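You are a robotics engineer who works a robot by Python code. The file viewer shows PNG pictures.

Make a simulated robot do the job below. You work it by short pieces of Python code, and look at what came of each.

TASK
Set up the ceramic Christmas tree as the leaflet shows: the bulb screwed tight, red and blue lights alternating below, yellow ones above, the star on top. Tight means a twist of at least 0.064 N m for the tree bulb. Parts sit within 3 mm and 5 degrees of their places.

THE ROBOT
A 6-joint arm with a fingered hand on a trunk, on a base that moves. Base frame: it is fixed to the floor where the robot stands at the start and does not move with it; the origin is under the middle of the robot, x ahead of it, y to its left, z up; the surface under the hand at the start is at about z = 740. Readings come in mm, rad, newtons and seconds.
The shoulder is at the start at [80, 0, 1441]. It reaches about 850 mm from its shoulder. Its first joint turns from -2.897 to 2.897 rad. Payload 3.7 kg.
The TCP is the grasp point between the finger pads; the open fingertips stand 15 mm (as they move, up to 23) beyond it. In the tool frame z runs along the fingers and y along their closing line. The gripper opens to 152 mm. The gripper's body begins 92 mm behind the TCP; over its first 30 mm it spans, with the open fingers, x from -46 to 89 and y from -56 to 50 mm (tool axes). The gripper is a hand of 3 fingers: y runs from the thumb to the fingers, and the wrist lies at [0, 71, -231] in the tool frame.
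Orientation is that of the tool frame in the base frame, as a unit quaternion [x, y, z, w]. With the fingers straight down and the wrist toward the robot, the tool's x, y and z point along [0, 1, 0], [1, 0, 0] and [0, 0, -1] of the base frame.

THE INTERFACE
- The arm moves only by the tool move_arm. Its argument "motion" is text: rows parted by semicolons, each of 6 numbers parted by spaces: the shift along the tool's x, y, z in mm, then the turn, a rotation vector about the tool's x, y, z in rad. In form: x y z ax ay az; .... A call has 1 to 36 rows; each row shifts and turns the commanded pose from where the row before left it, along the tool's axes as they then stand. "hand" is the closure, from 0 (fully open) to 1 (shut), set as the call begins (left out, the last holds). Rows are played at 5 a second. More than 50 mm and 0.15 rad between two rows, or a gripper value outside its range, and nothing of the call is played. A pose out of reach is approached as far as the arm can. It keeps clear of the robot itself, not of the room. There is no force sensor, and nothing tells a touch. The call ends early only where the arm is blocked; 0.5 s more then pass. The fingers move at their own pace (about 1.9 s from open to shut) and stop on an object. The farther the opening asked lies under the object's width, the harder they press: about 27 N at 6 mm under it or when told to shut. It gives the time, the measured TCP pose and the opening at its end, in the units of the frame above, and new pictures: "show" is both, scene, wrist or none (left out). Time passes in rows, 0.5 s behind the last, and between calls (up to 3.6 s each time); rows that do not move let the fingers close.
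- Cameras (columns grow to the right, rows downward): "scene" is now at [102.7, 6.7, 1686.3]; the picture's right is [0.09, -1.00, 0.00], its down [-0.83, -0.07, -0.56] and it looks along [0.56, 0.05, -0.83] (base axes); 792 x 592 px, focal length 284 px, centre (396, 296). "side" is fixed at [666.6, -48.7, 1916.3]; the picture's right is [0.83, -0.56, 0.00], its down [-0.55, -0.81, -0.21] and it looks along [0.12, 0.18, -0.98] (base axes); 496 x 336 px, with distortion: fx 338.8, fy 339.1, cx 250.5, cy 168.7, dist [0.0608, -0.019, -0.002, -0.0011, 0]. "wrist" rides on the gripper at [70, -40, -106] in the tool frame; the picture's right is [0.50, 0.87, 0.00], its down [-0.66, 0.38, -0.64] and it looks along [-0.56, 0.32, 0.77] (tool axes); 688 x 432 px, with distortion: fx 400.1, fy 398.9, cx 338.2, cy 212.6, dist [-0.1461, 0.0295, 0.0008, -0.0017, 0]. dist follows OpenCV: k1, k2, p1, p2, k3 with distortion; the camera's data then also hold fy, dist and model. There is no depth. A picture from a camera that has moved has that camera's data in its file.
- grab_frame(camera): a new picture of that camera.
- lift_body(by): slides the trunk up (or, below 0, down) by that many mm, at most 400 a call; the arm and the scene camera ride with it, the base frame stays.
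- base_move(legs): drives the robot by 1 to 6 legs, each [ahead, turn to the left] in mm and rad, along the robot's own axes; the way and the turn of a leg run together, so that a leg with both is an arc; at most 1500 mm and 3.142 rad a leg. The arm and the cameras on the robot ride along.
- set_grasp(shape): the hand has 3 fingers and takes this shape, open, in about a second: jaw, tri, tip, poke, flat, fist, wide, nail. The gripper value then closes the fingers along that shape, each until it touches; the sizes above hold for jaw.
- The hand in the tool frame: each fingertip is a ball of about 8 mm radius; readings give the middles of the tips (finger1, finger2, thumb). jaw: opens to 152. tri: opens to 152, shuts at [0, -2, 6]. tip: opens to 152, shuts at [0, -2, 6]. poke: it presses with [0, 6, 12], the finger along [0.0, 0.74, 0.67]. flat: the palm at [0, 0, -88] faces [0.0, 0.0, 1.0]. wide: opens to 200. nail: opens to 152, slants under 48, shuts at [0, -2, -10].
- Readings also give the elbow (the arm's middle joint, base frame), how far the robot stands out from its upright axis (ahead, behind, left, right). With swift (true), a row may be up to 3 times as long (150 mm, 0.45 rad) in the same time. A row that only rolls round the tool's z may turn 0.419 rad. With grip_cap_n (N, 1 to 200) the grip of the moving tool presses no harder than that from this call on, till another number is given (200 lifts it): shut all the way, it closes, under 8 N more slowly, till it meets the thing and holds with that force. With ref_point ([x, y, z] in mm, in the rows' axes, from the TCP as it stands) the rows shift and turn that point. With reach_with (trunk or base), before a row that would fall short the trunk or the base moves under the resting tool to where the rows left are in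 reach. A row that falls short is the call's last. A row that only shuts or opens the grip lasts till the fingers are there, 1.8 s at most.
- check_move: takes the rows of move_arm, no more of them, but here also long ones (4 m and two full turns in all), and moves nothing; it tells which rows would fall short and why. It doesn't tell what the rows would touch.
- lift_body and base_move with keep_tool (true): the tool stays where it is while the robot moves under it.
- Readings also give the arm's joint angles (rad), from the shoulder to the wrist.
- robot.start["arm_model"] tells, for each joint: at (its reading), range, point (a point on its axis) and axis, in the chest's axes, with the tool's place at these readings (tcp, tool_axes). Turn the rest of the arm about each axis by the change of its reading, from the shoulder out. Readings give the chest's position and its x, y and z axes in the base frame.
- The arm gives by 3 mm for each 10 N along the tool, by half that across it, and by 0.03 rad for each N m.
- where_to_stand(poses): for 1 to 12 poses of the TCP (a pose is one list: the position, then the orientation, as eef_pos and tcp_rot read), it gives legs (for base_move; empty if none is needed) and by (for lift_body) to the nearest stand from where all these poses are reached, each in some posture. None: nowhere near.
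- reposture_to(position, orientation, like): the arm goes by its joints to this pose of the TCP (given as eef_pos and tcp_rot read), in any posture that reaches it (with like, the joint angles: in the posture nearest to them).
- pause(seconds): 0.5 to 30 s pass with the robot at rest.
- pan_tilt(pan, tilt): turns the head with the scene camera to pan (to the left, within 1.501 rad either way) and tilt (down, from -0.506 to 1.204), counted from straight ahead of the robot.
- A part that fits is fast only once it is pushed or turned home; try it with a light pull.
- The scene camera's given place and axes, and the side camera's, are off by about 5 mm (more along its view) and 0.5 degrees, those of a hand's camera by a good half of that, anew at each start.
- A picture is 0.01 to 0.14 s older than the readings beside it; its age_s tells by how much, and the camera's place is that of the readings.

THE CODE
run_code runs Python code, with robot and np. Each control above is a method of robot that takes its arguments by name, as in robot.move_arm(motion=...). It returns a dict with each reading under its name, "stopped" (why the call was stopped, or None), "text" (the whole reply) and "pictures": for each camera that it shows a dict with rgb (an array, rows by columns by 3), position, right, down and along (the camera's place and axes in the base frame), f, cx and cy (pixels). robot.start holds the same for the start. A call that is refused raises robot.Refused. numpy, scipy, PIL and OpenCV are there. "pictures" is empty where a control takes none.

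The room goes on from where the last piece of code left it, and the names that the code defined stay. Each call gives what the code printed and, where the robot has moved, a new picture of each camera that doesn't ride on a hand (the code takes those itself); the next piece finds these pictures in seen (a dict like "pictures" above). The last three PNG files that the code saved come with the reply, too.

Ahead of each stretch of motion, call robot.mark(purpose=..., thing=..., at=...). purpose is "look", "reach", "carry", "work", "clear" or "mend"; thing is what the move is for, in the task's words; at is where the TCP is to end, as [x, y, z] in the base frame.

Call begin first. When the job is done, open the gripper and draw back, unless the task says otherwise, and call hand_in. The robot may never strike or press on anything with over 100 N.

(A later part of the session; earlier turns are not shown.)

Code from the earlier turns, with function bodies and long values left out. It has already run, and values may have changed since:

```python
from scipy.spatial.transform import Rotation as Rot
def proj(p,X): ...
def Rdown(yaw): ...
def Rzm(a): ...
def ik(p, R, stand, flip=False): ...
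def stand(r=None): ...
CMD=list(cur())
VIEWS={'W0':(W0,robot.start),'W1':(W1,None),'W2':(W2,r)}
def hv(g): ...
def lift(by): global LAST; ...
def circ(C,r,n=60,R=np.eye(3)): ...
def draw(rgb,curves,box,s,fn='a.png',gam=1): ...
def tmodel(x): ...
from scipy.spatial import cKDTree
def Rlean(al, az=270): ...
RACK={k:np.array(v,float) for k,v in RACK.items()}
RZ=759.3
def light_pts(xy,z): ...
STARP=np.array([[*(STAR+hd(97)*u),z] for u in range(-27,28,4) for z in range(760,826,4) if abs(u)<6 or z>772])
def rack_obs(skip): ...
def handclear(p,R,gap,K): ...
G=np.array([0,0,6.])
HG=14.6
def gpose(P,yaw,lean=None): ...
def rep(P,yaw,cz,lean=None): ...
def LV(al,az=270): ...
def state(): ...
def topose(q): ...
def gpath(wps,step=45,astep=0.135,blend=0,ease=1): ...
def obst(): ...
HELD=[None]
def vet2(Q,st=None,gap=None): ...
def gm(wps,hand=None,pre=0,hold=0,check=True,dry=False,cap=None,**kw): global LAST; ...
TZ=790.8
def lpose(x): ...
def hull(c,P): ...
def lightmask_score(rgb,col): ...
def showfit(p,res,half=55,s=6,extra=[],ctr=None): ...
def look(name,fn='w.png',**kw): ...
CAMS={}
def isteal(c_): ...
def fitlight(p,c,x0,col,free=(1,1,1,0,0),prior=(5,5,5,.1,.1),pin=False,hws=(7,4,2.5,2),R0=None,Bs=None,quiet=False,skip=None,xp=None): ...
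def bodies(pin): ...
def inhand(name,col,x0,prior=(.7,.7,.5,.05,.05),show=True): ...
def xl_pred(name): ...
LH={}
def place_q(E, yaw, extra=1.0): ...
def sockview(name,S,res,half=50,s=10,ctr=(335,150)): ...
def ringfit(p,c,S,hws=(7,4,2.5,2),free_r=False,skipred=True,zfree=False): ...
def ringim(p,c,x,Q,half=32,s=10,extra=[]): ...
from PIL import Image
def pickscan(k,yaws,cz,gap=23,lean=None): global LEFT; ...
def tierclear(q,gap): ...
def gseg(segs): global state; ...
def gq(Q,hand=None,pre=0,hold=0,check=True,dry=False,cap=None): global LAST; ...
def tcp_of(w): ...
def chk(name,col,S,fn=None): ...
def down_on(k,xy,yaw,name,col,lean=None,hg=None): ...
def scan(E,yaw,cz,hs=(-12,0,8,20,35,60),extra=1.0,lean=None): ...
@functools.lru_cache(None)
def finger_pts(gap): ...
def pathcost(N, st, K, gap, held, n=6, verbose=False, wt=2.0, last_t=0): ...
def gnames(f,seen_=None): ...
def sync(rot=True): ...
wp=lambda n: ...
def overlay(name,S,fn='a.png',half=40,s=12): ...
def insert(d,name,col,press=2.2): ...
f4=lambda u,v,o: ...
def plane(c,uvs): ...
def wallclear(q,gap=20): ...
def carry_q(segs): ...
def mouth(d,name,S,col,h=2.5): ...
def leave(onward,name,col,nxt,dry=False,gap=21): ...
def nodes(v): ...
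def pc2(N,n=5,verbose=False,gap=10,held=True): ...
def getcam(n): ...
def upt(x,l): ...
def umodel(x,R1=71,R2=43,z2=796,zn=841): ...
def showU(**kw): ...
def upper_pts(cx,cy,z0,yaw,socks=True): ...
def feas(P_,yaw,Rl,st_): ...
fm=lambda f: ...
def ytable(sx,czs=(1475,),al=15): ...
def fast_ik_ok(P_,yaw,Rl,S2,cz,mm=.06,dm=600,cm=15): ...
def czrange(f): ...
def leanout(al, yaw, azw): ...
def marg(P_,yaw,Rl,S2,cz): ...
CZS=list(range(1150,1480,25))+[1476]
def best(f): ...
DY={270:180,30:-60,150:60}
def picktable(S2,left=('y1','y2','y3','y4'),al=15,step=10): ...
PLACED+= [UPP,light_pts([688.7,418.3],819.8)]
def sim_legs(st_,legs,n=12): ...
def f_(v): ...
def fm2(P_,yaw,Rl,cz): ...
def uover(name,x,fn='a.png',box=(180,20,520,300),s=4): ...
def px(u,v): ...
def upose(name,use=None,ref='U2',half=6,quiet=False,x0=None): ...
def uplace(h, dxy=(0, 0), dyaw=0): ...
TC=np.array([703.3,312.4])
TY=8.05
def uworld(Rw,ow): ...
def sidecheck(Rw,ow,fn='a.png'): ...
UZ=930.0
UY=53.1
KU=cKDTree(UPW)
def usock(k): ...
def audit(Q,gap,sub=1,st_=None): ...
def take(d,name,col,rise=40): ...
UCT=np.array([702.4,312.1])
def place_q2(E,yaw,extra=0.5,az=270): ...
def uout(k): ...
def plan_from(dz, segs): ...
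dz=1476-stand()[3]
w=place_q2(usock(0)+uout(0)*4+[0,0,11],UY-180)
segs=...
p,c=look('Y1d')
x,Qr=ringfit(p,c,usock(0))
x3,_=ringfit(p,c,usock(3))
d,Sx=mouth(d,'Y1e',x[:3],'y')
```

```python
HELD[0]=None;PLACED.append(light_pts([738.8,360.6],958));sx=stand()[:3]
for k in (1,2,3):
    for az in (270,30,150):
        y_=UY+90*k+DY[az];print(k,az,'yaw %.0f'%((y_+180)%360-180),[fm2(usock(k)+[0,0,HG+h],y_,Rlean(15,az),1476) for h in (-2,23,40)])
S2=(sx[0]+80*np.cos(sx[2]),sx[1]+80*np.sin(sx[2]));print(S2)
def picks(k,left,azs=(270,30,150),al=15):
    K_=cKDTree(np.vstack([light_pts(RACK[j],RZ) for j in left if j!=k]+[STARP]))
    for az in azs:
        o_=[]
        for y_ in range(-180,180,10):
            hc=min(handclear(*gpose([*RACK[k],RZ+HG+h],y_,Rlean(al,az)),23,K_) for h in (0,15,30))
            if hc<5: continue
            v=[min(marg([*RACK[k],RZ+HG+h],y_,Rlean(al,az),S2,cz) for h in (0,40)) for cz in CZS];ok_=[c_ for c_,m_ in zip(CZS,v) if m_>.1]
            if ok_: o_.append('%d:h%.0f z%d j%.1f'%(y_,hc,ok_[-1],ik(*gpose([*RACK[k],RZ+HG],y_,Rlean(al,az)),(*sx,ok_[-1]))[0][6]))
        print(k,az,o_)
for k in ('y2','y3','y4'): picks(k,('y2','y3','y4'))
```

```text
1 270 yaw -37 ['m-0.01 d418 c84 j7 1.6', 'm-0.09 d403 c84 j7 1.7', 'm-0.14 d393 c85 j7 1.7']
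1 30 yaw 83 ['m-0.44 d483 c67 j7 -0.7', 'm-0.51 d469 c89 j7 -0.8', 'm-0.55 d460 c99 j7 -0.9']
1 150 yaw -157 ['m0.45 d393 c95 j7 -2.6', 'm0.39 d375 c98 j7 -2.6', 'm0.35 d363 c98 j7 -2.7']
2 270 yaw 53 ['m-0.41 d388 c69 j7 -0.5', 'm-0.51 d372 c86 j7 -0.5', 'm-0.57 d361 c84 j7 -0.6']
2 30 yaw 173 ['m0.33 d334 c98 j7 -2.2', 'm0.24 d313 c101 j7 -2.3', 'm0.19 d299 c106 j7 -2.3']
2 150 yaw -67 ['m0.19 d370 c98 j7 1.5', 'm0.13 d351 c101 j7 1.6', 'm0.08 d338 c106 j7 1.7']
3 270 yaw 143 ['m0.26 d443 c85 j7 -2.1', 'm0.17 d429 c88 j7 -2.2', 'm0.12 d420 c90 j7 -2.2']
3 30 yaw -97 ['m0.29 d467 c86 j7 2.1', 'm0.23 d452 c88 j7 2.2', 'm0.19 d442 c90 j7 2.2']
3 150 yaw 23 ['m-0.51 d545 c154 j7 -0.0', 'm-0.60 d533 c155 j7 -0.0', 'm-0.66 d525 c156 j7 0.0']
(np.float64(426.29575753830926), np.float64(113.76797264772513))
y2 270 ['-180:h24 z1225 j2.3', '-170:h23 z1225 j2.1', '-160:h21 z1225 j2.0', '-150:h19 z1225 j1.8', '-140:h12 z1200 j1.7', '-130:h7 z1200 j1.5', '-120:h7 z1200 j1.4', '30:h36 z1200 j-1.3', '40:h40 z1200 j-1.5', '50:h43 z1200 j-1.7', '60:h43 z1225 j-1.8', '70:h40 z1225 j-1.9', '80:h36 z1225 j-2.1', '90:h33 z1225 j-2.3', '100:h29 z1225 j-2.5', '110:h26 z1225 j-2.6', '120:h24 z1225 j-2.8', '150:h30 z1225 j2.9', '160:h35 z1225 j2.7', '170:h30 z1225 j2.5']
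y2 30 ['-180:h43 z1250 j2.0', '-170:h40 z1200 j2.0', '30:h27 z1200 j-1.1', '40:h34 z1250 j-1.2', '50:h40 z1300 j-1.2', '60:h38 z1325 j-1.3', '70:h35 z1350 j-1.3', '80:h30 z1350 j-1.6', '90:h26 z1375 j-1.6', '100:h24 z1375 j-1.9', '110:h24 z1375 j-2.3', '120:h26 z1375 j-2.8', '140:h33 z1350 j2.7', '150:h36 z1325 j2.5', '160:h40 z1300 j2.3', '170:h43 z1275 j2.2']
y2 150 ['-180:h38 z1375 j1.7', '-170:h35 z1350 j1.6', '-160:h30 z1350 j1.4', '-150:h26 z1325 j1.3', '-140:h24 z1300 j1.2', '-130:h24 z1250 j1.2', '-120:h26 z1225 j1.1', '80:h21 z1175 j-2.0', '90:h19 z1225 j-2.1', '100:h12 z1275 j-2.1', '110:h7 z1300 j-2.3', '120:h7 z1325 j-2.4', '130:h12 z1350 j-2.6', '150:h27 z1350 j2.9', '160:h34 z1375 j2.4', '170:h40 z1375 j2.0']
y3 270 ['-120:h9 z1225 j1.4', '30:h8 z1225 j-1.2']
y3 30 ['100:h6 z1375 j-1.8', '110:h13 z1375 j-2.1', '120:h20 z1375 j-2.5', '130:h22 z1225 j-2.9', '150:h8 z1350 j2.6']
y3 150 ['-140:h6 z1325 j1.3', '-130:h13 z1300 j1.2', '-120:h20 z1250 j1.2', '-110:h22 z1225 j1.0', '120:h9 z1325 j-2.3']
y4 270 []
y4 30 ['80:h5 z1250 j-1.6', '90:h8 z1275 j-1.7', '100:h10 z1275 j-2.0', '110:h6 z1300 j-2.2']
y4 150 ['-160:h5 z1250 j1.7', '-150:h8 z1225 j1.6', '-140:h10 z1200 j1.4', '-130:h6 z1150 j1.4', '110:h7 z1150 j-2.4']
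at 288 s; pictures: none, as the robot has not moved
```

```python
for al,az in ((15,270),(17,250),(17,240),(18,230),(15,240),(20,240)):
    y_=UY+90+180-360;Rl=Rlean(al,az)
    print(al,az,[fm2(usock(1)+[0,0,HG+h],y_,Rl,1476) for h in (-2,23,40)],[round(handclear(*gpose(usock(1)+[0,0,HG+h],y_,Rl),g_,KU),1) for h in (0,8,15) for g_ in (10,21)])
for al,az in ((17,290),(17,300),(18,310),(15,300),(20,300),(15,270)):
    y_=UY+90+180-360;Rl=Rlean(al,az)
    print(al,az,[fm2(usock(1)+[0,0,HG+h],y_,Rl,1476) for h in (-2,23,40)],[round(handclear(*gpose(usock(1)+[0,0,HG+h],y_,Rl),g_,KU),1) for h in (0,8,15) for g_ in (10,21)])
for y_ in (-113,):
  for al in (0,5,10,15):
    for az in (150,180,210):
        Rl=Rlean(al,az);print('star',y_,al,az,best(lambda cz:min(marg([917.4,-218.4,795+h],y_,Rl,S2,cz) for h in (0,30))),[fm2([*UCT,1095+h],y_,Rl,1476) for h in (0,25)])
```

```text
15 270 ['m-0.01 d418 c84 j7 1.6', 'm-0.09 d403 c84 j7 1.7', 'm-0.14 d393 c85 j7 1.7'] [np.float64(2.1), np.float64(1.4), np.float64(1.9), np.float64(0.7), np.float64(1.9), np.float64(0.6)]
17 250 ['m0.07 d399 c87 j7 1.6', 'm-0.02 d383 c85 j7 1.6', 'm-0.08 d373 c85 j7 1.7'] [np.float64(2.1), np.float64(1.3), np.float64(2.0), np.float64(0.8), np.float64(2.1), np.float64(0.7)]
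17 240 ['m0.10 d392 c89 j7 1.5', 'm0.01 d376 c87 j7 1.6', 'm-0.05 d366 c86 j7 1.6'] [np.float64(1.7), np.float64(0.9), np.float64(1.8), np.float64(0.7), np.float64(2.0), np.float64(0.5)]
18 230 ['m0.13 d385 c87 j7 1.5', 'm0.05 d369 c90 j7 1.5', 'm-0.01 d358 c88 j7 1.6'] [np.float64(1.4), np.float64(0.6), np.float64(1.7), np.float64(0.7), np.float64(1.8), np.float64(0.4)]
15 240 ['m0.07 d396 c87 j7 1.5', 'm-0.01 d380 c86 j7 1.6', 'm-0.06 d370 c84 j7 1.6'] [np.float64(1.4), np.float64(0.7), np.float64(1.6), np.float64(0.6), np.float64(1.9), np.float64(0.5)]
20 240 ['m0.13 d387 c84 j7 1.5', 'm0.04 d371 c89 j7 1.6', 'm-0.02 d360 c87 j7 1.6'] [np.float64(2.2), np.float64(1.3), np.float64(2.2), np.float64(0.9), np.float64(2.0), np.float64(0.5)]
17 290 ['m-0.06 d437 c86 j7 1.7', 'm-0.14 d423 c87 j7 1.7', 'm-0.20 d414 c88 j7 1.8'] [np.float64(2.4), np.float64(1.7), np.float64(1.9), np.float64(0.8), np.float64(1.8), np.float64(0.4)]
17 300 ['m-0.09 d448 c88 j7 1.7', 'm-0.17 d434 c89 j7 1.8', 'm-0.22 d425 c91 j7 1.8'] [np.float64(2.1), np.float64(1.3), np.float64(1.8), np.float64(0.7), np.float64(1.7), np.float64(0.2)]
18 310 ['m-0.11 d460 c91 j7 1.7', 'm-0.19 d446 c93 j7 1.8', 'm-0.24 d437 c95 j7 1.8'] [np.float64(1.7), np.float64(1.0), np.float64(1.7), np.float64(0.8), np.float64(1.6), np.float64(0.1)]
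15 300 ['m-0.08 d445 c87 j7 1.7', 'm-0.16 d431 c88 j7 1.7', 'm-0.21 d422 c90 j7 1.8'] [np.float64(1.7), np.float64(1.1), np.float64(1.6), np.float64(0.6), np.float64(1.6), np.float64(0.2)]
20 300 ['m-0.09 d453 c89 j7 1.7', 'm-0.17 d439 c91 j7 1.8', 'm-0.23 d430 c93 j7 1.8'] [np.float64(2.5), np.float64(1.6), np.float64(2.1), np.float64(0.9), np.float64(1.8), np.float64(0.2)]
15 270 ['m-0.01 d418 c84 j7 1.6', 'm-0.09 d403 c84 j7 1.7', 'm-0.14 d393 c85 j7 1.7'] [np.float64(2.1), np.float64(1.4), np.float64(1.9), np.float64(0.7), np.float64(1.9), np.float64(0.6)]
star -113 0 150 -1.00@- ['m0.13 d317 c83 j7 2.7', 'm0.04 d306 c89 j7 2.8']
star -113 0 180 -1.00@- ['m0.13 d317 c83 j7 2.7', 'm0.04 d306 c89 j7 2.8']
star -113 0 210 -1.00@- ['m0.13 d317 c83 j7 2.7', 'm0.04 d306 c89 j7 2.8']
star -113 5 150 -1.00@- ['m0.20 d302 c82 j7 2.7', 'm0.10 d291 c84 j7 2.7']
star -113 5 180 0.05@- ['m0.16 d306 c82 j7 2.7', 'm0.06 d295 c86 j7 2.7']
star -113 5 210 0.07@(1150, 1150) ['m0.12 d314 c83 j7 2.7', 'm0.02 d303 c89 j7 2.7']
star -113 10 150 0.14@(1150, 1150) ['m0.15 d289 c84 j7 2.6', 'm0.10 d277 c82 j7 2.7']
star -113 10 180 0.16@(1150, 1200) ['m0.18 d298 c82 j7 2.7', 'm0.10 d286 c84 j7 2.7']
star -113 10 210 0.21@(1150, 1225) ['m0.12 d313 c84 j7 2.7', 'm0.01 d302 c89 j7 2.7']
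star -113 15 150 0.17@(1150, 1200) ['m0.11 d279 c90 j7 2.6', 'm0.06 d265 c84 j7 2.6']
star -113 15 180 0.27@(1150, 1250) ['m0.16 d291 c84 j7 2.6', 'm0.11 d279 c83 j7 2.6']
star -113 15 210 0.27@(1150, 1275) ['m0.12 d314 c84 j7 2.7', 'm0.01 d304 c89 j7 2.7']
at 288 s; pictures: none, as the robot has not moved
```

```python
for left in (('y2','y3','y4'),):
    for k in left: picks(k,left,azs=(228,),al=19)
Rl=Rlean(19,228);y_=UY+90-180
for dy in (0,-3,-6): print(dy,[fm2(usock(1)+[0,0,HG+h],y_+dy,Rl,1478) for h in (-2,23,30)],[round(handclear(*gpose(usock(1)+[0,0,HG+h],y_+dy,Rl),g_,KU),1) for h in (0,8,15) for g_ in (10,21)])
for al,az in ((15,150),(16,135),(16,165)):
    Rl=Rlean(al,az);y_=UY+180+60-360
    print('S2',al,az,[fm2(usock(2)+[0,0,HG+h],y_,Rl,1477) for h in (-2,23,35)],[round(handclear(*gpose(usock(2)+[0,0,HG+h],y_,Rl),g_,KU),1) for h in (0,8,15) for g_ in (10,21)])
picks('y4',('y4',),azs=(150,165,135),al=16)
```

```text
y2 228 ['-180:h23 z1300 j2.3', '-170:h20 z1300 j2.1', '-160:h21 z1325 j1.8', '-150:h13 z1325 j1.6', '-140:h7 z1325 j1.4', '-130:h6 z1325 j1.2', '-120:h10 z1300 j1.1', '-110:h18 z1300 j1.0', '-100:h24 z1275 j0.8', '-90:h30 z1275 j0.6', '110:h19 z1150 j-2.7', '120:h15 z1175 j-2.8', '150:h22 z1150 j2.9', '160:h29 z1275 j2.7', '170:h25 z1300 j2.5']
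y3 228 ['-130:h8 z1325 j1.4', '-120:h15 z1325 j1.2', '-110:h13 z1325 j1.0', '-100:h9 z1300 j0.9', '-90:h6 z1300 j0.7']
y4 228 ['-160:h6 z1175 j2.1', '-150:h9 z1175 j1.9', '-140:h10 z1175 j1.7', '-130:h7 z1175 j1.5']
0 ['m0.16 d384 c85 j7 1.5', 'm0.08 d367 c92 j7 1.5', 'm0.05 d362 c92 j7 1.5'] [np.float64(1.4), np.float64(0.6), np.float64(1.7), np.float64(0.7), np.float64(1.8), np.float64(0.4)]
-3 ['m0.19 d383 c85 j7 1.5', 'm0.10 d366 c94 j7 1.6', 'm0.08 d361 c93 j7 1.6'] [np.float64(0.4), np.float64(-0.5), np.float64(0.9), np.float64(-0.3), np.float64(1.6), np.float64(0.2)]
-6 ['m0.21 d382 c86 j7 1.6', 'm0.13 d365 c94 j7 1.6', 'm0.10 d361 c93 j7 1.6'] [np.float64(-0.6), np.float64(-1.7), np.float64(0.1), np.float64(-1.4), np.float64(1.0), np.float64(-0.6)]
S2 15 150 ['m0.19 d370 c98 j7 1.5', 'm0.13 d351 c101 j7 1.6', 'm0.10 d342 c105 j7 1.6'] [np.float64(2.5), np.float64(1.9), np.float64(2.3), np.float64(1.1), np.float64(2.3), np.float64(0.9)]
S2 16 135 ['m0.14 d382 c100 j7 1.5', 'm0.09 d363 c103 j7 1.6', 'm0.06 d354 c106 j7 1.6'] [np.float64(2.6), np.float64(1.8), np.float64(2.3), np.float64(1.2), np.float64(2.2), np.float64(0.8)]
S2 16 165 ['m0.25 d360 c95 j7 1.5', 'm0.18 d340 c99 j7 1.6', 'm0.15 d331 c102 j7 1.6'] [np.float64(2.5), np.float64(1.6), np.float64(2.3), np.float64(1.2), np.float64(2.4), np.float64(1.0)]
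y4 150 ['-160:h6 z1275 j1.6', '-150:h9 z1250 j1.5', '-140:h10 z1200 j1.4', '-130:h6 z1150 j1.4']
y4 165 ['-160:h6 z1275 j1.7', '-150:h9 z1250 j1.5', '-140:h10 z1225 j1.4', '-130:h6 z1175 j1.4']
y4 135 ['-160:h6 z1250 j1.7', '-150:h9 z1225 j1.5', '-140:h10 z1175 j1.5', '110:h7 z1175 j-2.3']
at 288 s; pictures: none, as the robot has not moved
```

```python
def leave2(out,onward,name,nxt,dz,dry=False,gap=21,thing='yellow light',leanup=None):
    sync(False);q=state();lu=q[4:] if leanup is None else leanup
    Q=gseg([([(q[:3]+out*1.2+[0,0,9],q[3],q[4:])],dict(step=10)),([(q[:3]+out*4+[0,0,28],q[3],lu)],dict(step=20))]+onward)
    Q=np.vstack([Q[:-1],(Q[-2]+2*Q[-1])/3,Q[-1]])
    ok=gq(Q,hand=hv(gap),dry=True);wl=min(wallclear(x) for x in np.vstack([Q,Q[-1]-[0,0,dz,0,0,0,0]]));print('wall',wl)
    if dry or not ok or wl<15: audit(Q,gap);return False
    robot.mark(purpose='clear',thing=thing,at=tcp_of(Q[1]))
    gq(Q[:2],hand=hv(gap),pre=1);look(name,fn='b.png')
    robot.mark(purpose='reach',thing=nxt,at=tcp_of(Q[-1]-[0,0,dz,0,0,0,0]));gq(Q[2:],hand=hv(26));lift(-dz);return True
dz=stand()[3]-1310;LY=LV(15,30)
onw=[([([775,370,1024],-126,LV(15)),([803,260,1018],-140,LV(13)),([812,-30,995],-178,(LV(5)+LY)*.7),([*RACK['y2'],RZ+HG+45+dz],-205,LY)],dict(blend=50,step=45,ease=0))]
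if leave2(uout(0),onw,'Y1g','yellow light',dz):
    p,c=look('Y2a');res=fitlight(p,c,[*RACK['y2'],RZ,0,0],'y',free=(1,1,0,0,0));showfit(p,res).save('a.png')
```

```text
vet 19 rows: joints 0.09 reach 564 leaflet 83 hand 3 (row 0) held 99 forearm 97
wall 37.943265448671994
vet 2 rows: joints 0.09 reach 469 leaflet 100 hand 3 (row 0) held 99 forearm 97
t 289.4 cmd [ 744.73  367.12 1004.57] yaw -126.9 | cam [-1.4 -0.6  0.4] eef [-1.1 -0.8 -1.1] fk [-0.   0.3  0.3] | rot [-4. -3.  5.] gap 20.9 cz 1475.1 
vet 17 rows: joints 0.13 reach 564 leaflet 83 hand 28 (row 1) held 99 forearm 99
t 293.4 cmd [ 831.   -280.88  989.8 ] yaw -205.0 | cam [-0.  -1.8  3.3] eef [ 1.4 -0.4  1. ] fk [ 2.4 -0.8  1.5] | rot [-4.  0.  8.] gap 26.6 cz 1475.1 
t 295.8 cmd [ 831.   -280.88  824.7 ] yaw -205.0 | cam [ 2.6 -0.3  3.3] eef [ 1.7 -0.9  2.7] fk [ 2.  -0.4  2.8] | rot [-4. -1.  9.] gap 26.6 cz 1312.3 
light [ 833.89 -281.05  759.3 ] tilt [0. 0.] n 108 mean res 0.11 med 0.19
at 296 s; pictures: scene, side, b.png, w.png, a.png
```

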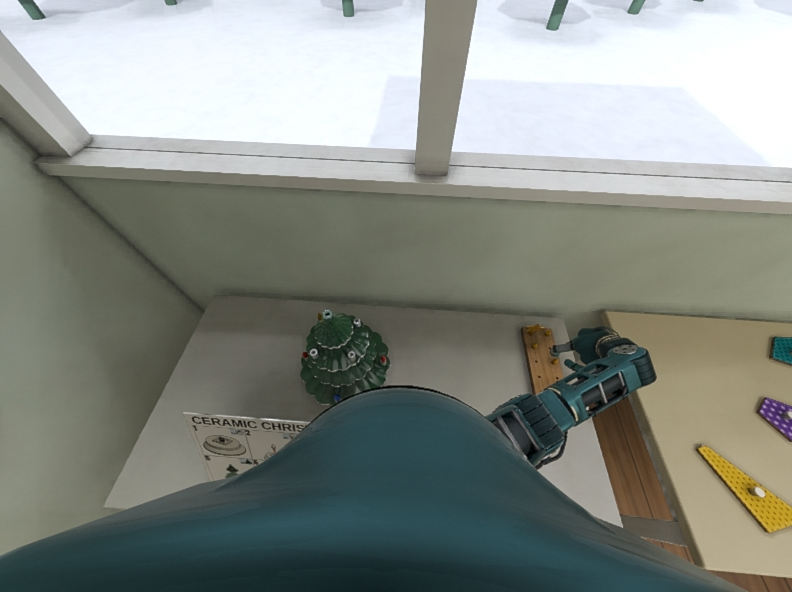

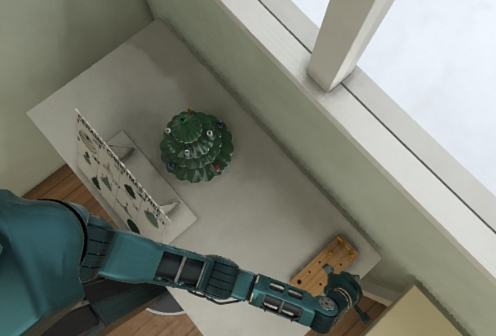

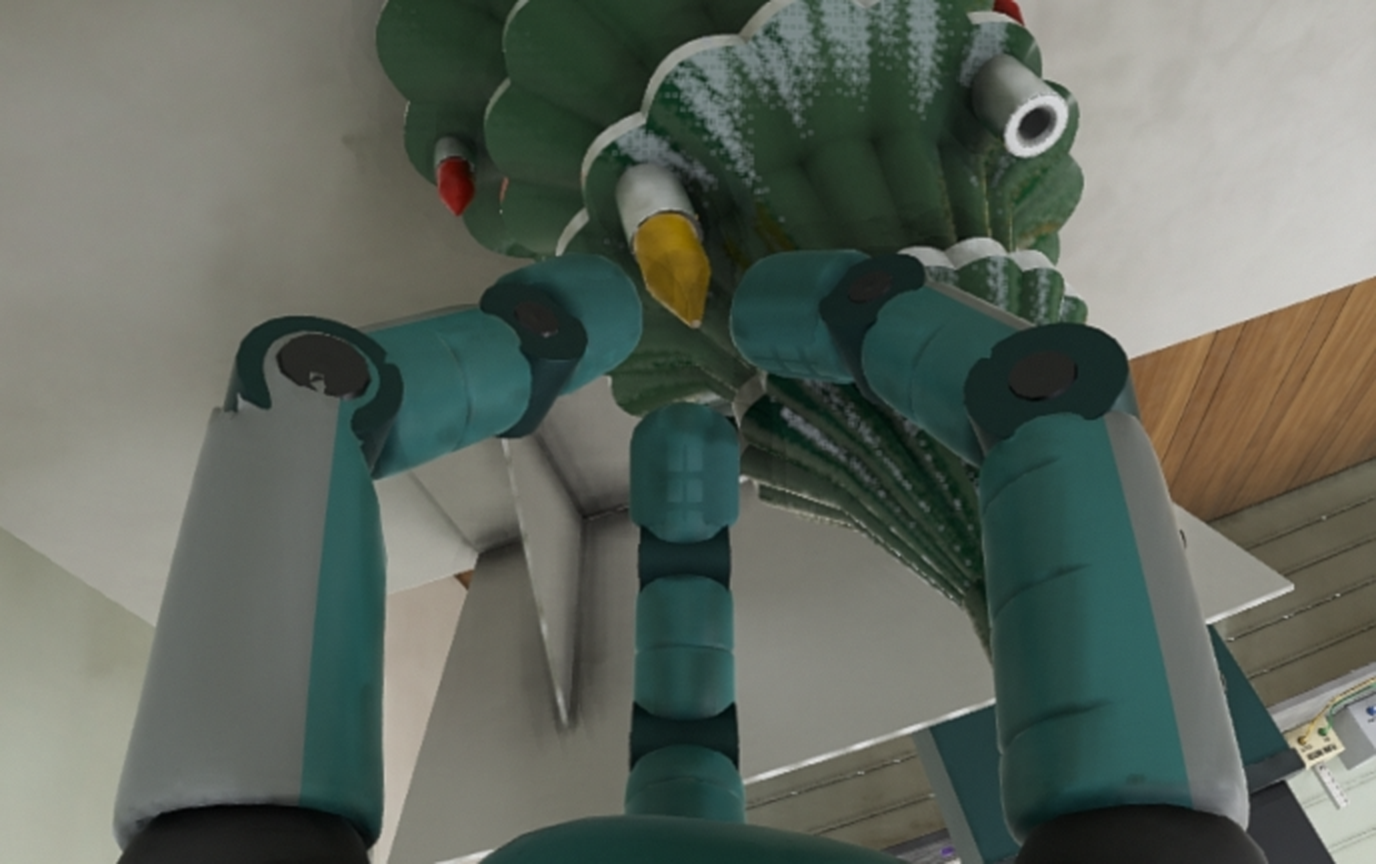

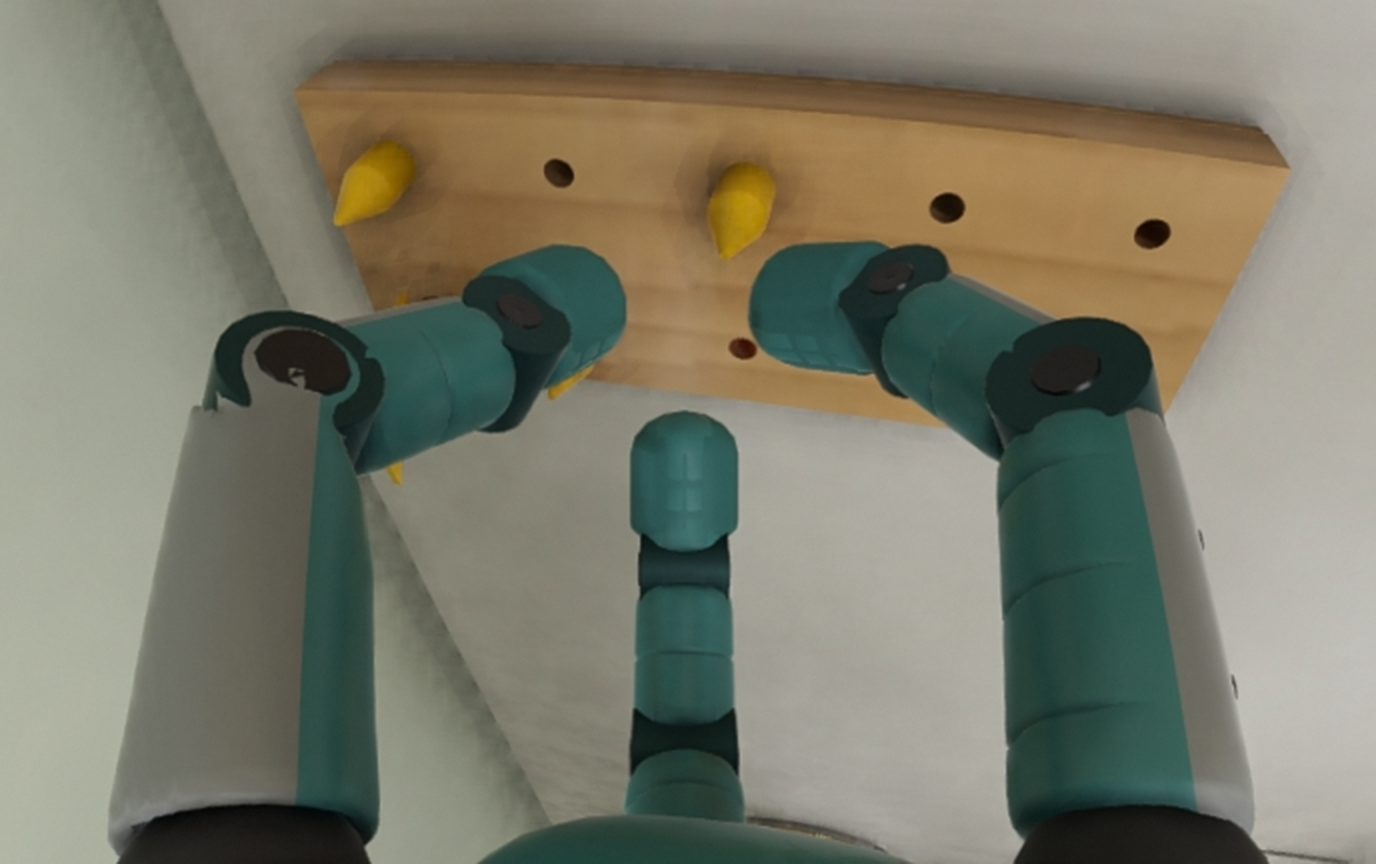

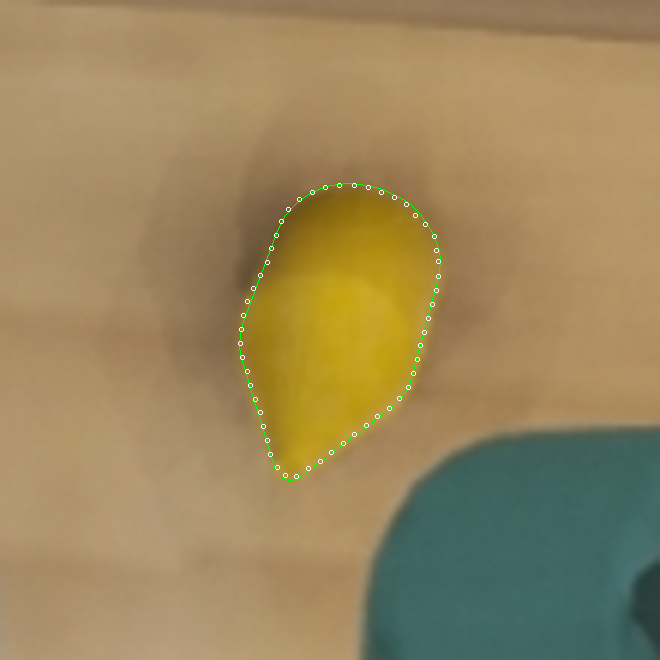

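```python
for n in ('Y1d','Y1e','Y1f','Y1g'):
    p_=VIEWS[n][0];c_=CAMS[n][0];print(n,CAMS[n][1]);ringfit(p_,c_,usock(3))
    try: fitlight(p_,c_,[688.7,418.3,819.8,0,0],'r',free=(1,1,0,0,0))
    except Exception as e: print(e)
r_=chk('Y1g','y',[738.8,360.6,958])
tiles=[]
for n in ('Y1d','Y1g'):
    c_=CAMS[n][0];Cs=uworld(Rzm(np.radians(UY)),np.r_[UCT,UZ])
    tiles.append(draw(VIEWS[n][0]['rgb'],[(proj(c_,C_),(255,255,0)) for C_ in Cs]+[(proj(c_,C_),(0,255,255)) for C_ in tmodel([*TC,TZ,0,0,np.radians(TY)])[:2]],(170,0,570,330),2,None,.7))
o=Image.new('RGB',(1600,660));[o.paste(t_,(800*k,0)) for k,t_ in enumerate(tiles)];o.save('a.png')
sidecheck(Rzm(np.radians(UY)),np.r_[UCT,UZ],'b.png')
```

```text
Y1d [740.23 367.45 999.94]
ring [750.77 275.11 958.     8.     3.8 ] n [np.int64(72), np.int64(72), np.int64(15)] med res 0.42
light [689.04 417.8  819.8 ] tilt [0. 0.] n 65 mean res 0.45 med 0.37
Y1e [741.38 363.57 992.31]
ring [750.98 274.44 958.     8.     3.8 ] n [np.int64(72), np.int64(72), np.int64(15)] med res 0.38
light [689.29 417.43 819.8 ] tilt [0. 0.] n 67 mean res 0.38 med 0.35
Y1f [742.33 363.93 976.57]
ring [751.95 275.74 958.     8.     3.8 ] n [np.int64(72), np.int64(72), np.int64(13)] med res 0.33
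light [690.19 418.31 819.8 ] tilt [0. 0.] n 71 mean res 0.50 med 0.40
Y1g [ 743.9   366.76 1004.46]
ring [752.19 275.26 958.     8.     3.8 ] n [np.int64(72), np.int64(72), np.int64(15)] med res 0.42
light [690.38 417.74 819.8 ] tilt [0. 0.] n 64 mean res 0.45 med 0.40
light [745.4  362.01 964.3 ] tilt [-0.23  4.88] n 122 mean res 0.02 med 0.25
at 296 s; pictures: a.png, b.png
```

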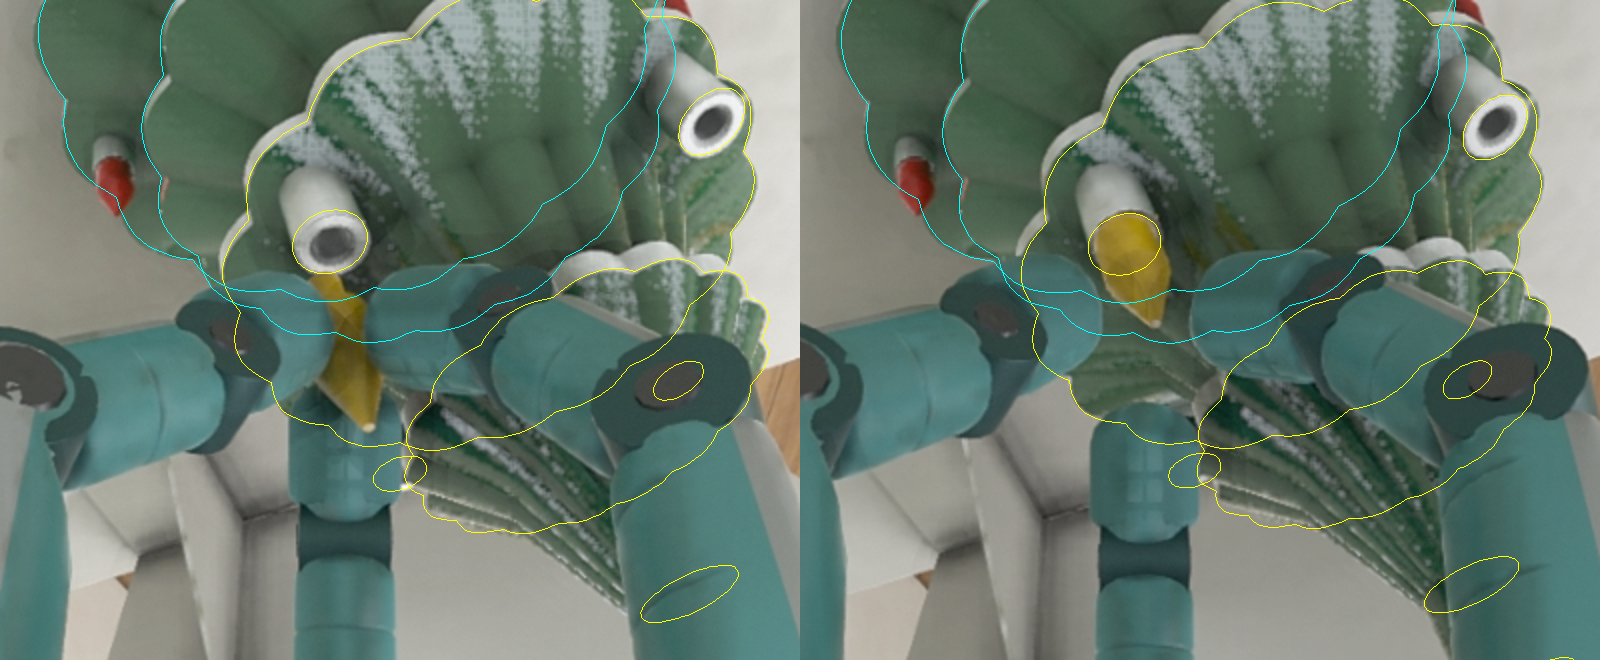

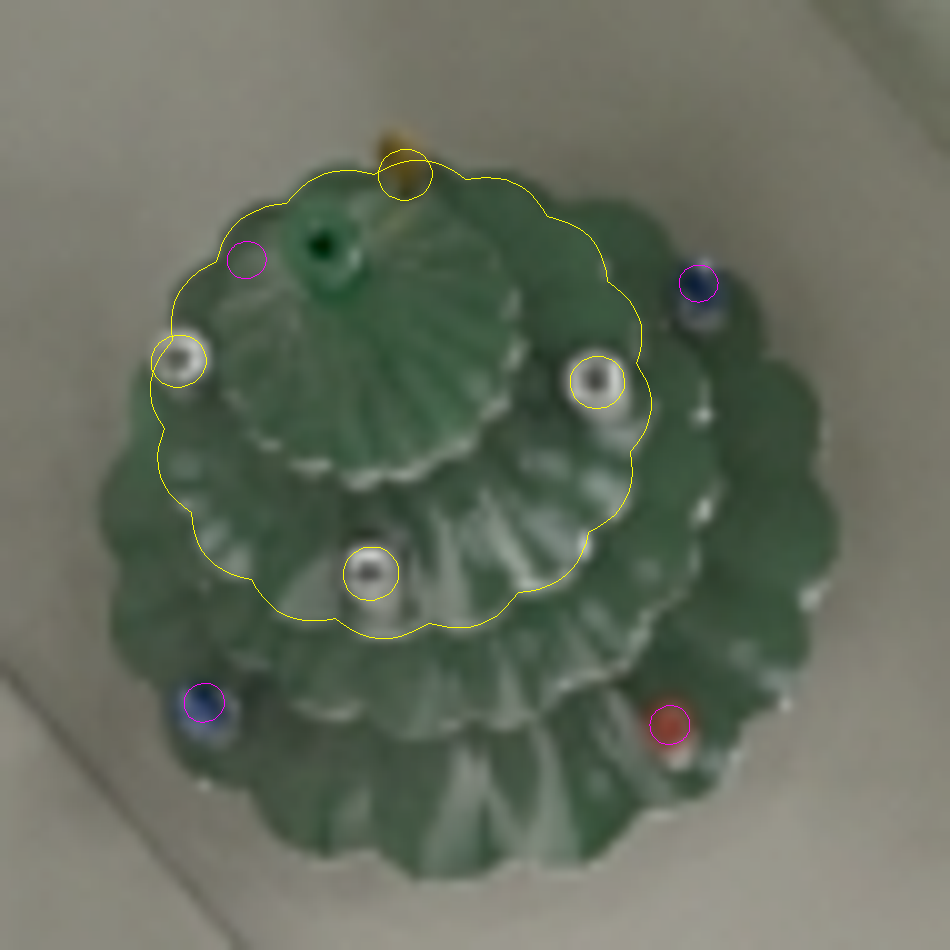

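```python
for n,S_1 in (('Y1g',[740,360.8,958]),('Y1a',[781.4,-236.4,RZ]),('Y2a',[833.9,-281,RZ])):
    print(n);r_=fitlight(VIEWS[n][0],CAMS[n][0],[*S_1,0,0],'y',free=(1,1,0,1,1),prior=(3,3,1,.2,.2))
    if n=='Y1g': showfit(VIEWS[n][0],r_,extra=[(proj(CAMS[n][0],circ(r_[0][:3],8)),(255,255,0))]).save('c.png')
d=down_on('y2',res[0][:2],-205,'Y2b','y',lean=LY)
assert np.linalg.norm(d)<4.5
r=take(d,'Y2c','y',rise=27)
Image.open('c.png').copy().save('b.png')
```

```text
Y1g
light [741.5  361.42 958.  ] tilt [1.6  0.08] n 122 mean res -0.08 med 0.49
Y1a
light [ 781.27 -236.28  759.3 ] tilt [0.67 1.03] n 109 mean res 0.04 med 0.19
Y2a
light [ 833.94 -280.85  759.3 ] tilt [ 1.13 -0.26] n 107 mean res -0.02 med 0.12
vet 5 rows: joints 0.46 reach 590 leaflet 122 hand 38 (row 4) held 99 forearm 99
t 297.3 cmd [ 832.62 -281.94  779.7 ] yaw -205.0 | cam [-1.5  0.   0.8] eef [-1.2 -0.6  0.2] fk [-0.9 -2.  -0. ] | rot [-5. -1.  1.] gap 22.4 cz 1312.3 
light [ 833.46 -279.74  759.3 ] tilt [0. 0.] n 137 mean res -0.27 med 0.30
G now [ 832.68 -281.92  774.23] off [ 0.78  2.19 -0.33]
vet 1 rows: joints 0.61 reach 589 leaflet 130 hand 37 (row 0) held 99 forearm 99
t 298.6 cmd [ 832.18 -280.6   779.7 ] yaw -205.0 | cam [-0.3 -0.2 -0.5] eef [-0.9  0.6 -1.2] fk [-0.6  0.1 -1.5] | rot [-4. -1.  0.] gap 8.5 cz 1312.3 
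vet 3 rows: joints 0.50 reach 585 leaflet 122 hand 42 (row 0) held 99 forearm 99
t 299.6 cmd [ 831.58 -280.46  805.62] yaw -205.0 | cam [1.7 2.3 2.5] eef [0.7 3.1 2. ] fk [1.  1.4 1.6] | rot [-5. -1.  1.] gap 9.2 cz 1312.3 
[[12.4, 7.0, 4.8], [-10.5, 5.9, 6.2], [0.7, -11.8, 6.8]]
light [ 834.7  -276.38  788.1 ] tilt [-0.52 -5.1 ] n 88 mean res -0.01 med 0.41
in tool: base [ 1.87  1.58 19.57] axis [-0.19 -0.05 -0.98] pin end [ 4.18  2.16 31.33] lean 11.4
at 300 s; pictures: scene, side, w.png, a.png, b.png
```

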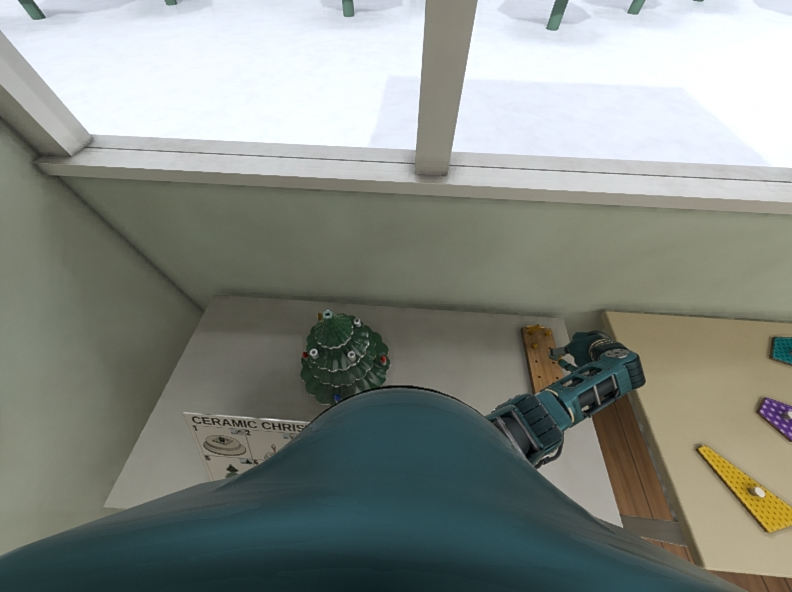

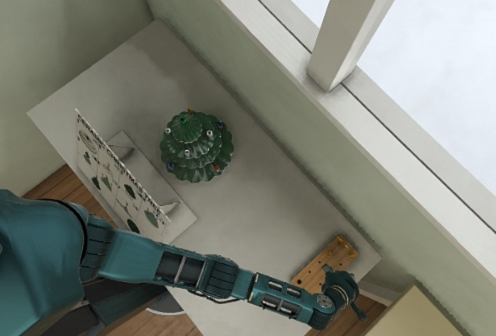

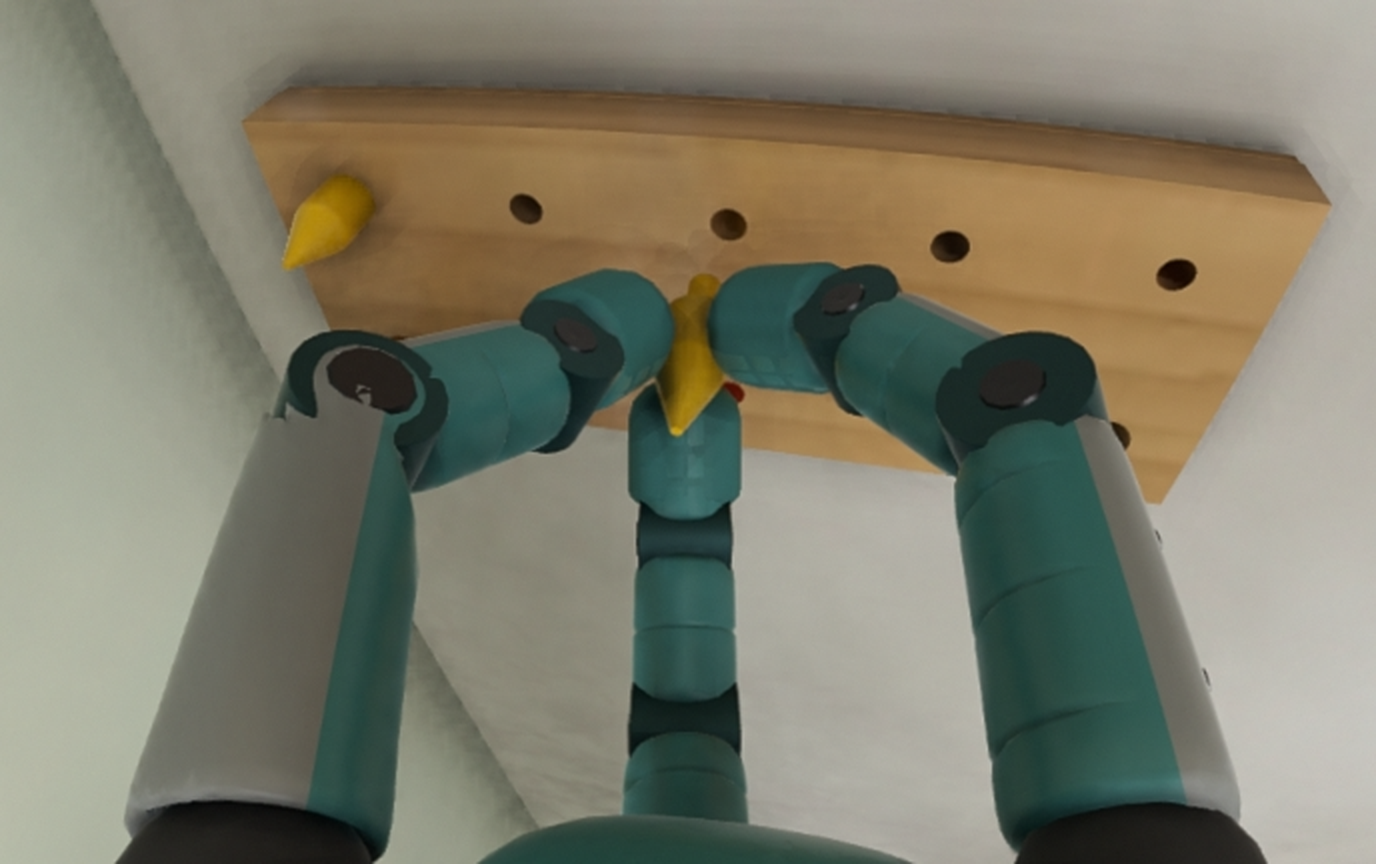

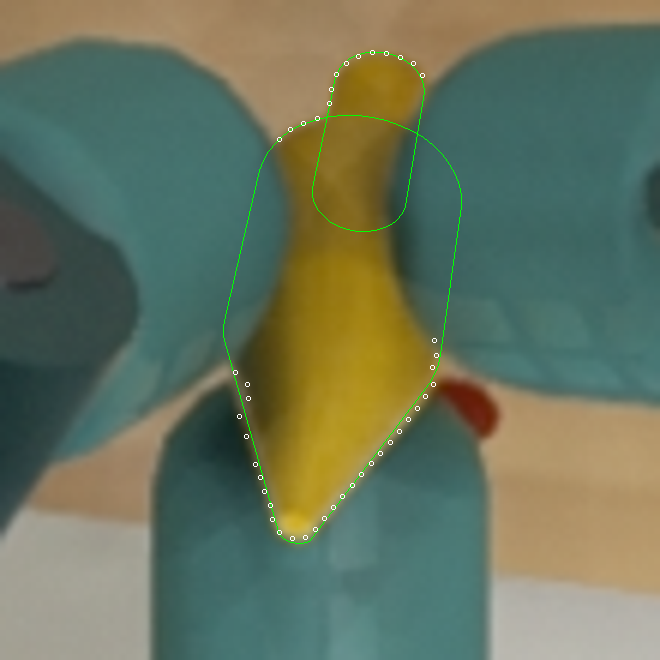

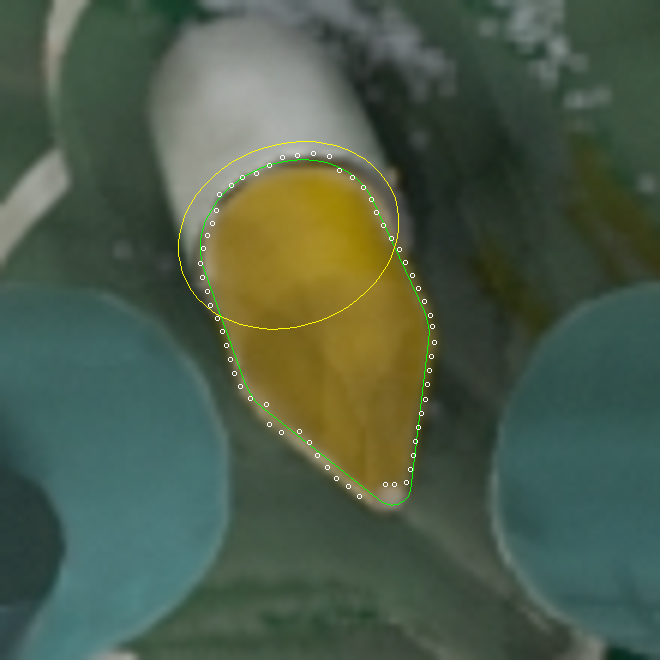

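```python
def seatinfo(k,yaw,extra,az):
    o_=[]
    for h in (3,-4,-12):
        x_=place_q2(usock(k)+[0,0,h],yaw,extra,az);o_.append(('%.1f/%.1f'%tuple(handclear(*topose(np.r_[x_[0],x_[1],x_[2]]),g_,KU) for g_ in (10,21)),fm2(x_[0],x_[1],Rot.from_rotvec(x_[2]).as_matrix(),1476)))
    print(k,yaw,extra,o_)
for y_ in (-100,-97,-94): seatinfo(3,y_,1.5,30)
sync();dz=1476-stand()[3]
w=place_q2(usock(3)+uout(3)*5+[0,0,11],-97,1.5,30)
segs=[([([815,-40,985],-165,LY*.9),([800,200,1012],-108,w[2]),(w[0]+uout(3)*16+[0,0,14],w[1],w[2])],dict(blend=40,step=42,ease=0)),([w],dict(step=9,ease=0))]
Q=plan_from(dz,segs)
```

```text
3 -100 1.5 [('1.5/-0.0', 'm0.27 d452 c88 j7 2.2'), ('0.9/-0.2', 'm0.29 d456 c87 j7 2.2'), ('0.7/-0.1', 'm0.31 d461 c87 j7 2.2')]
3 -97 1.5 [('2.2/0.9', 'm0.24 d456 c90 j7 2.2'), ('1.8/0.9', 'm0.26 d460 c89 j7 2.2'), ('1.8/1.2', 'm0.28 d465 c88 j7 2.2')]
3 -94 1.5 [('1.5/0.2', 'm0.21 d461 c92 j7 2.2'), ('1.3/0.2', 'm0.23 d465 c91 j7 2.1'), ('1.4/0.9', 'm0.25 d469 c90 j7 2.1')]
[ 833. -264.  967. -203.] lean 15 j 0.49 j7 2.5 d 565 leaf 214 hand 154.5 held 146
[ 831. -237.  969. -198.] lean 15 j 0.50 j7 2.5 d 551 leaf 194 hand 155.1 held 147
[ 827. -196.  972. -191.] lean 14 j 0.52 j7 2.5 d 531 leaf 168 hand 157.0 held 149
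[ 824. -156.  976. -184.] lean 14 j 0.54 j7 2.5 d 512 leaf 147 hand 165.1 held 159
[ 821. -115.  979. -178.] lean 14 j 0.56 j7 2.4 d 494 leaf 130 hand 182.5 held 178
[ 818.  -75.  982. -171.] lean 14 j 0.58 j7 2.4 d 478 leaf 116 hand 203.6 held 203
[ 815.  -35.  986. -163.] lean 13 j 0.53 j7 2.4 d 466 leaf 106 hand 227.6 held 232
[ 813.   -2.  989. -156.] lean 13 j 0.46 j7 2.4 d 459 leaf 101 hand 238.5 held 254
[ 811.   30.  993. -148.] lean 13 j 0.41 j7 2.3 d 454 leaf 98 hand 213.2 held 228
[ 809.   62.  996. -141.] lean 13 j 0.35 j7 2.3 d 452 leaf 96 hand 188.4 held 199
[ 807.   93. 1000. -133.] lean 13 j 0.31 j7 2.3 d 451 leaf 95 hand 162.9 held 171
[ 805.  125. 1004. -126.] lean 13 j 0.27 j7 2.3 d 451 leaf 95 hand 139.0 held 144
[ 803.  156. 1007. -118.] lean 13 j 0.23 j7 2.3 d 454 leaf 97 hand 117.1 held 119
[ 799.  189. 1010. -111.] lean 13 j 0.20 j7 2.2 d 458 leaf 100 hand 96.2 held 94
[ 787.  226. 1011. -103.] lean 13 j 0.18 j7 2.2 d 458 leaf 101 hand 62.9 held 67
[ 770.  263. 1009.  -97.] lean 13 j 0.18 j7 2.2 d 457 leaf 99 hand 28.1 held 38
[ 765.  266. 1004.  -97.] lean 13 j 0.19 j7 2.2 d 456 leaf 97 hand 21.3 held 34
[761. 270. 999. -97.] lean 13 j 0.20 j7 2.2 d 456 leaf 94 hand 14.6 held 29
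[757. 273. 995. -97.] lean 13 j 0.22 j7 2.2 d 455 leaf 92 hand 8.1 held 22
wall 43.376493790744945
at 300 s; pictures: none, as the robot has not moved
```

```python
robot.mark(purpose='carry',thing='yellow light',at=tcp_of(w));lift(dz);sync()
gq(carry_q(segs))
p,c=look('Y2d')
def overlay(name,S,fn='a.png',half=40,s=12):
    p=VIEWS[name][0];c,t,R=CAMS[name];x=xl_pred(name);Rl,o=lpose(x);Hs=[hull(c,B@Rl.T+o) for B in bodies(True)]
    ex=[(proj(c,circ(S,8)),(255,255,0)),(proj(c,circ(np.array(S)-[0,0,.9],3.8)),(255,255,0)),(proj(c,circ(np.array(S)-[0,0,17],8)),(255,160,0))];E=o-12*Rl[:,2]
    showfit(p,(x,np.zeros((0,2)),Hs),half=half,s=s,ctr=proj(c,E[None])[0],extra=ex).save(fn);print('pin end',E,'to socket',np.array(S)-E,'tilt',np.degrees(x[3:]));return np.array(S)-E
x,Qr=ringfit(p,c,usock(3));d=overlay('Y2d',x[:3])
```

```text
t 302.1 cmd [ 832.7  -278.21  971.33] yaw -205.0 | cam [-0.2 -1.7 -0.5] eef [-0.3  0.  -1.3] fk [ 0.6  0.7 -0.6] | rot [1. 0. 1.] gap 9.2 cz 1477.0 
vet 19 rows: joints 0.17 reach 567 leaflet 93 hand 8 (row 18) held 22 forearm 99
t 306.4 cmd [ 758.07  272.18 1000.57] yaw -97.0 | cam [1.5 0.4 3. ] eef [2.  0.8 1.4] fk [ 2.5 -0.8  1. ] | rot [ 4. -4. -4.] gap 9.5 cz 1475.6 
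ring [751.24 275.33 958.     8.     3.8 ] n [np.int64(47), np.int64(61), np.int64(20)] med res 0.52
pin end [757.57 272.54 970.81] to socket [ -6.33   2.79 -12.81] tilt [1.12 0.96]
at 306 s; pictures: scene, side, w.png, a.png
```

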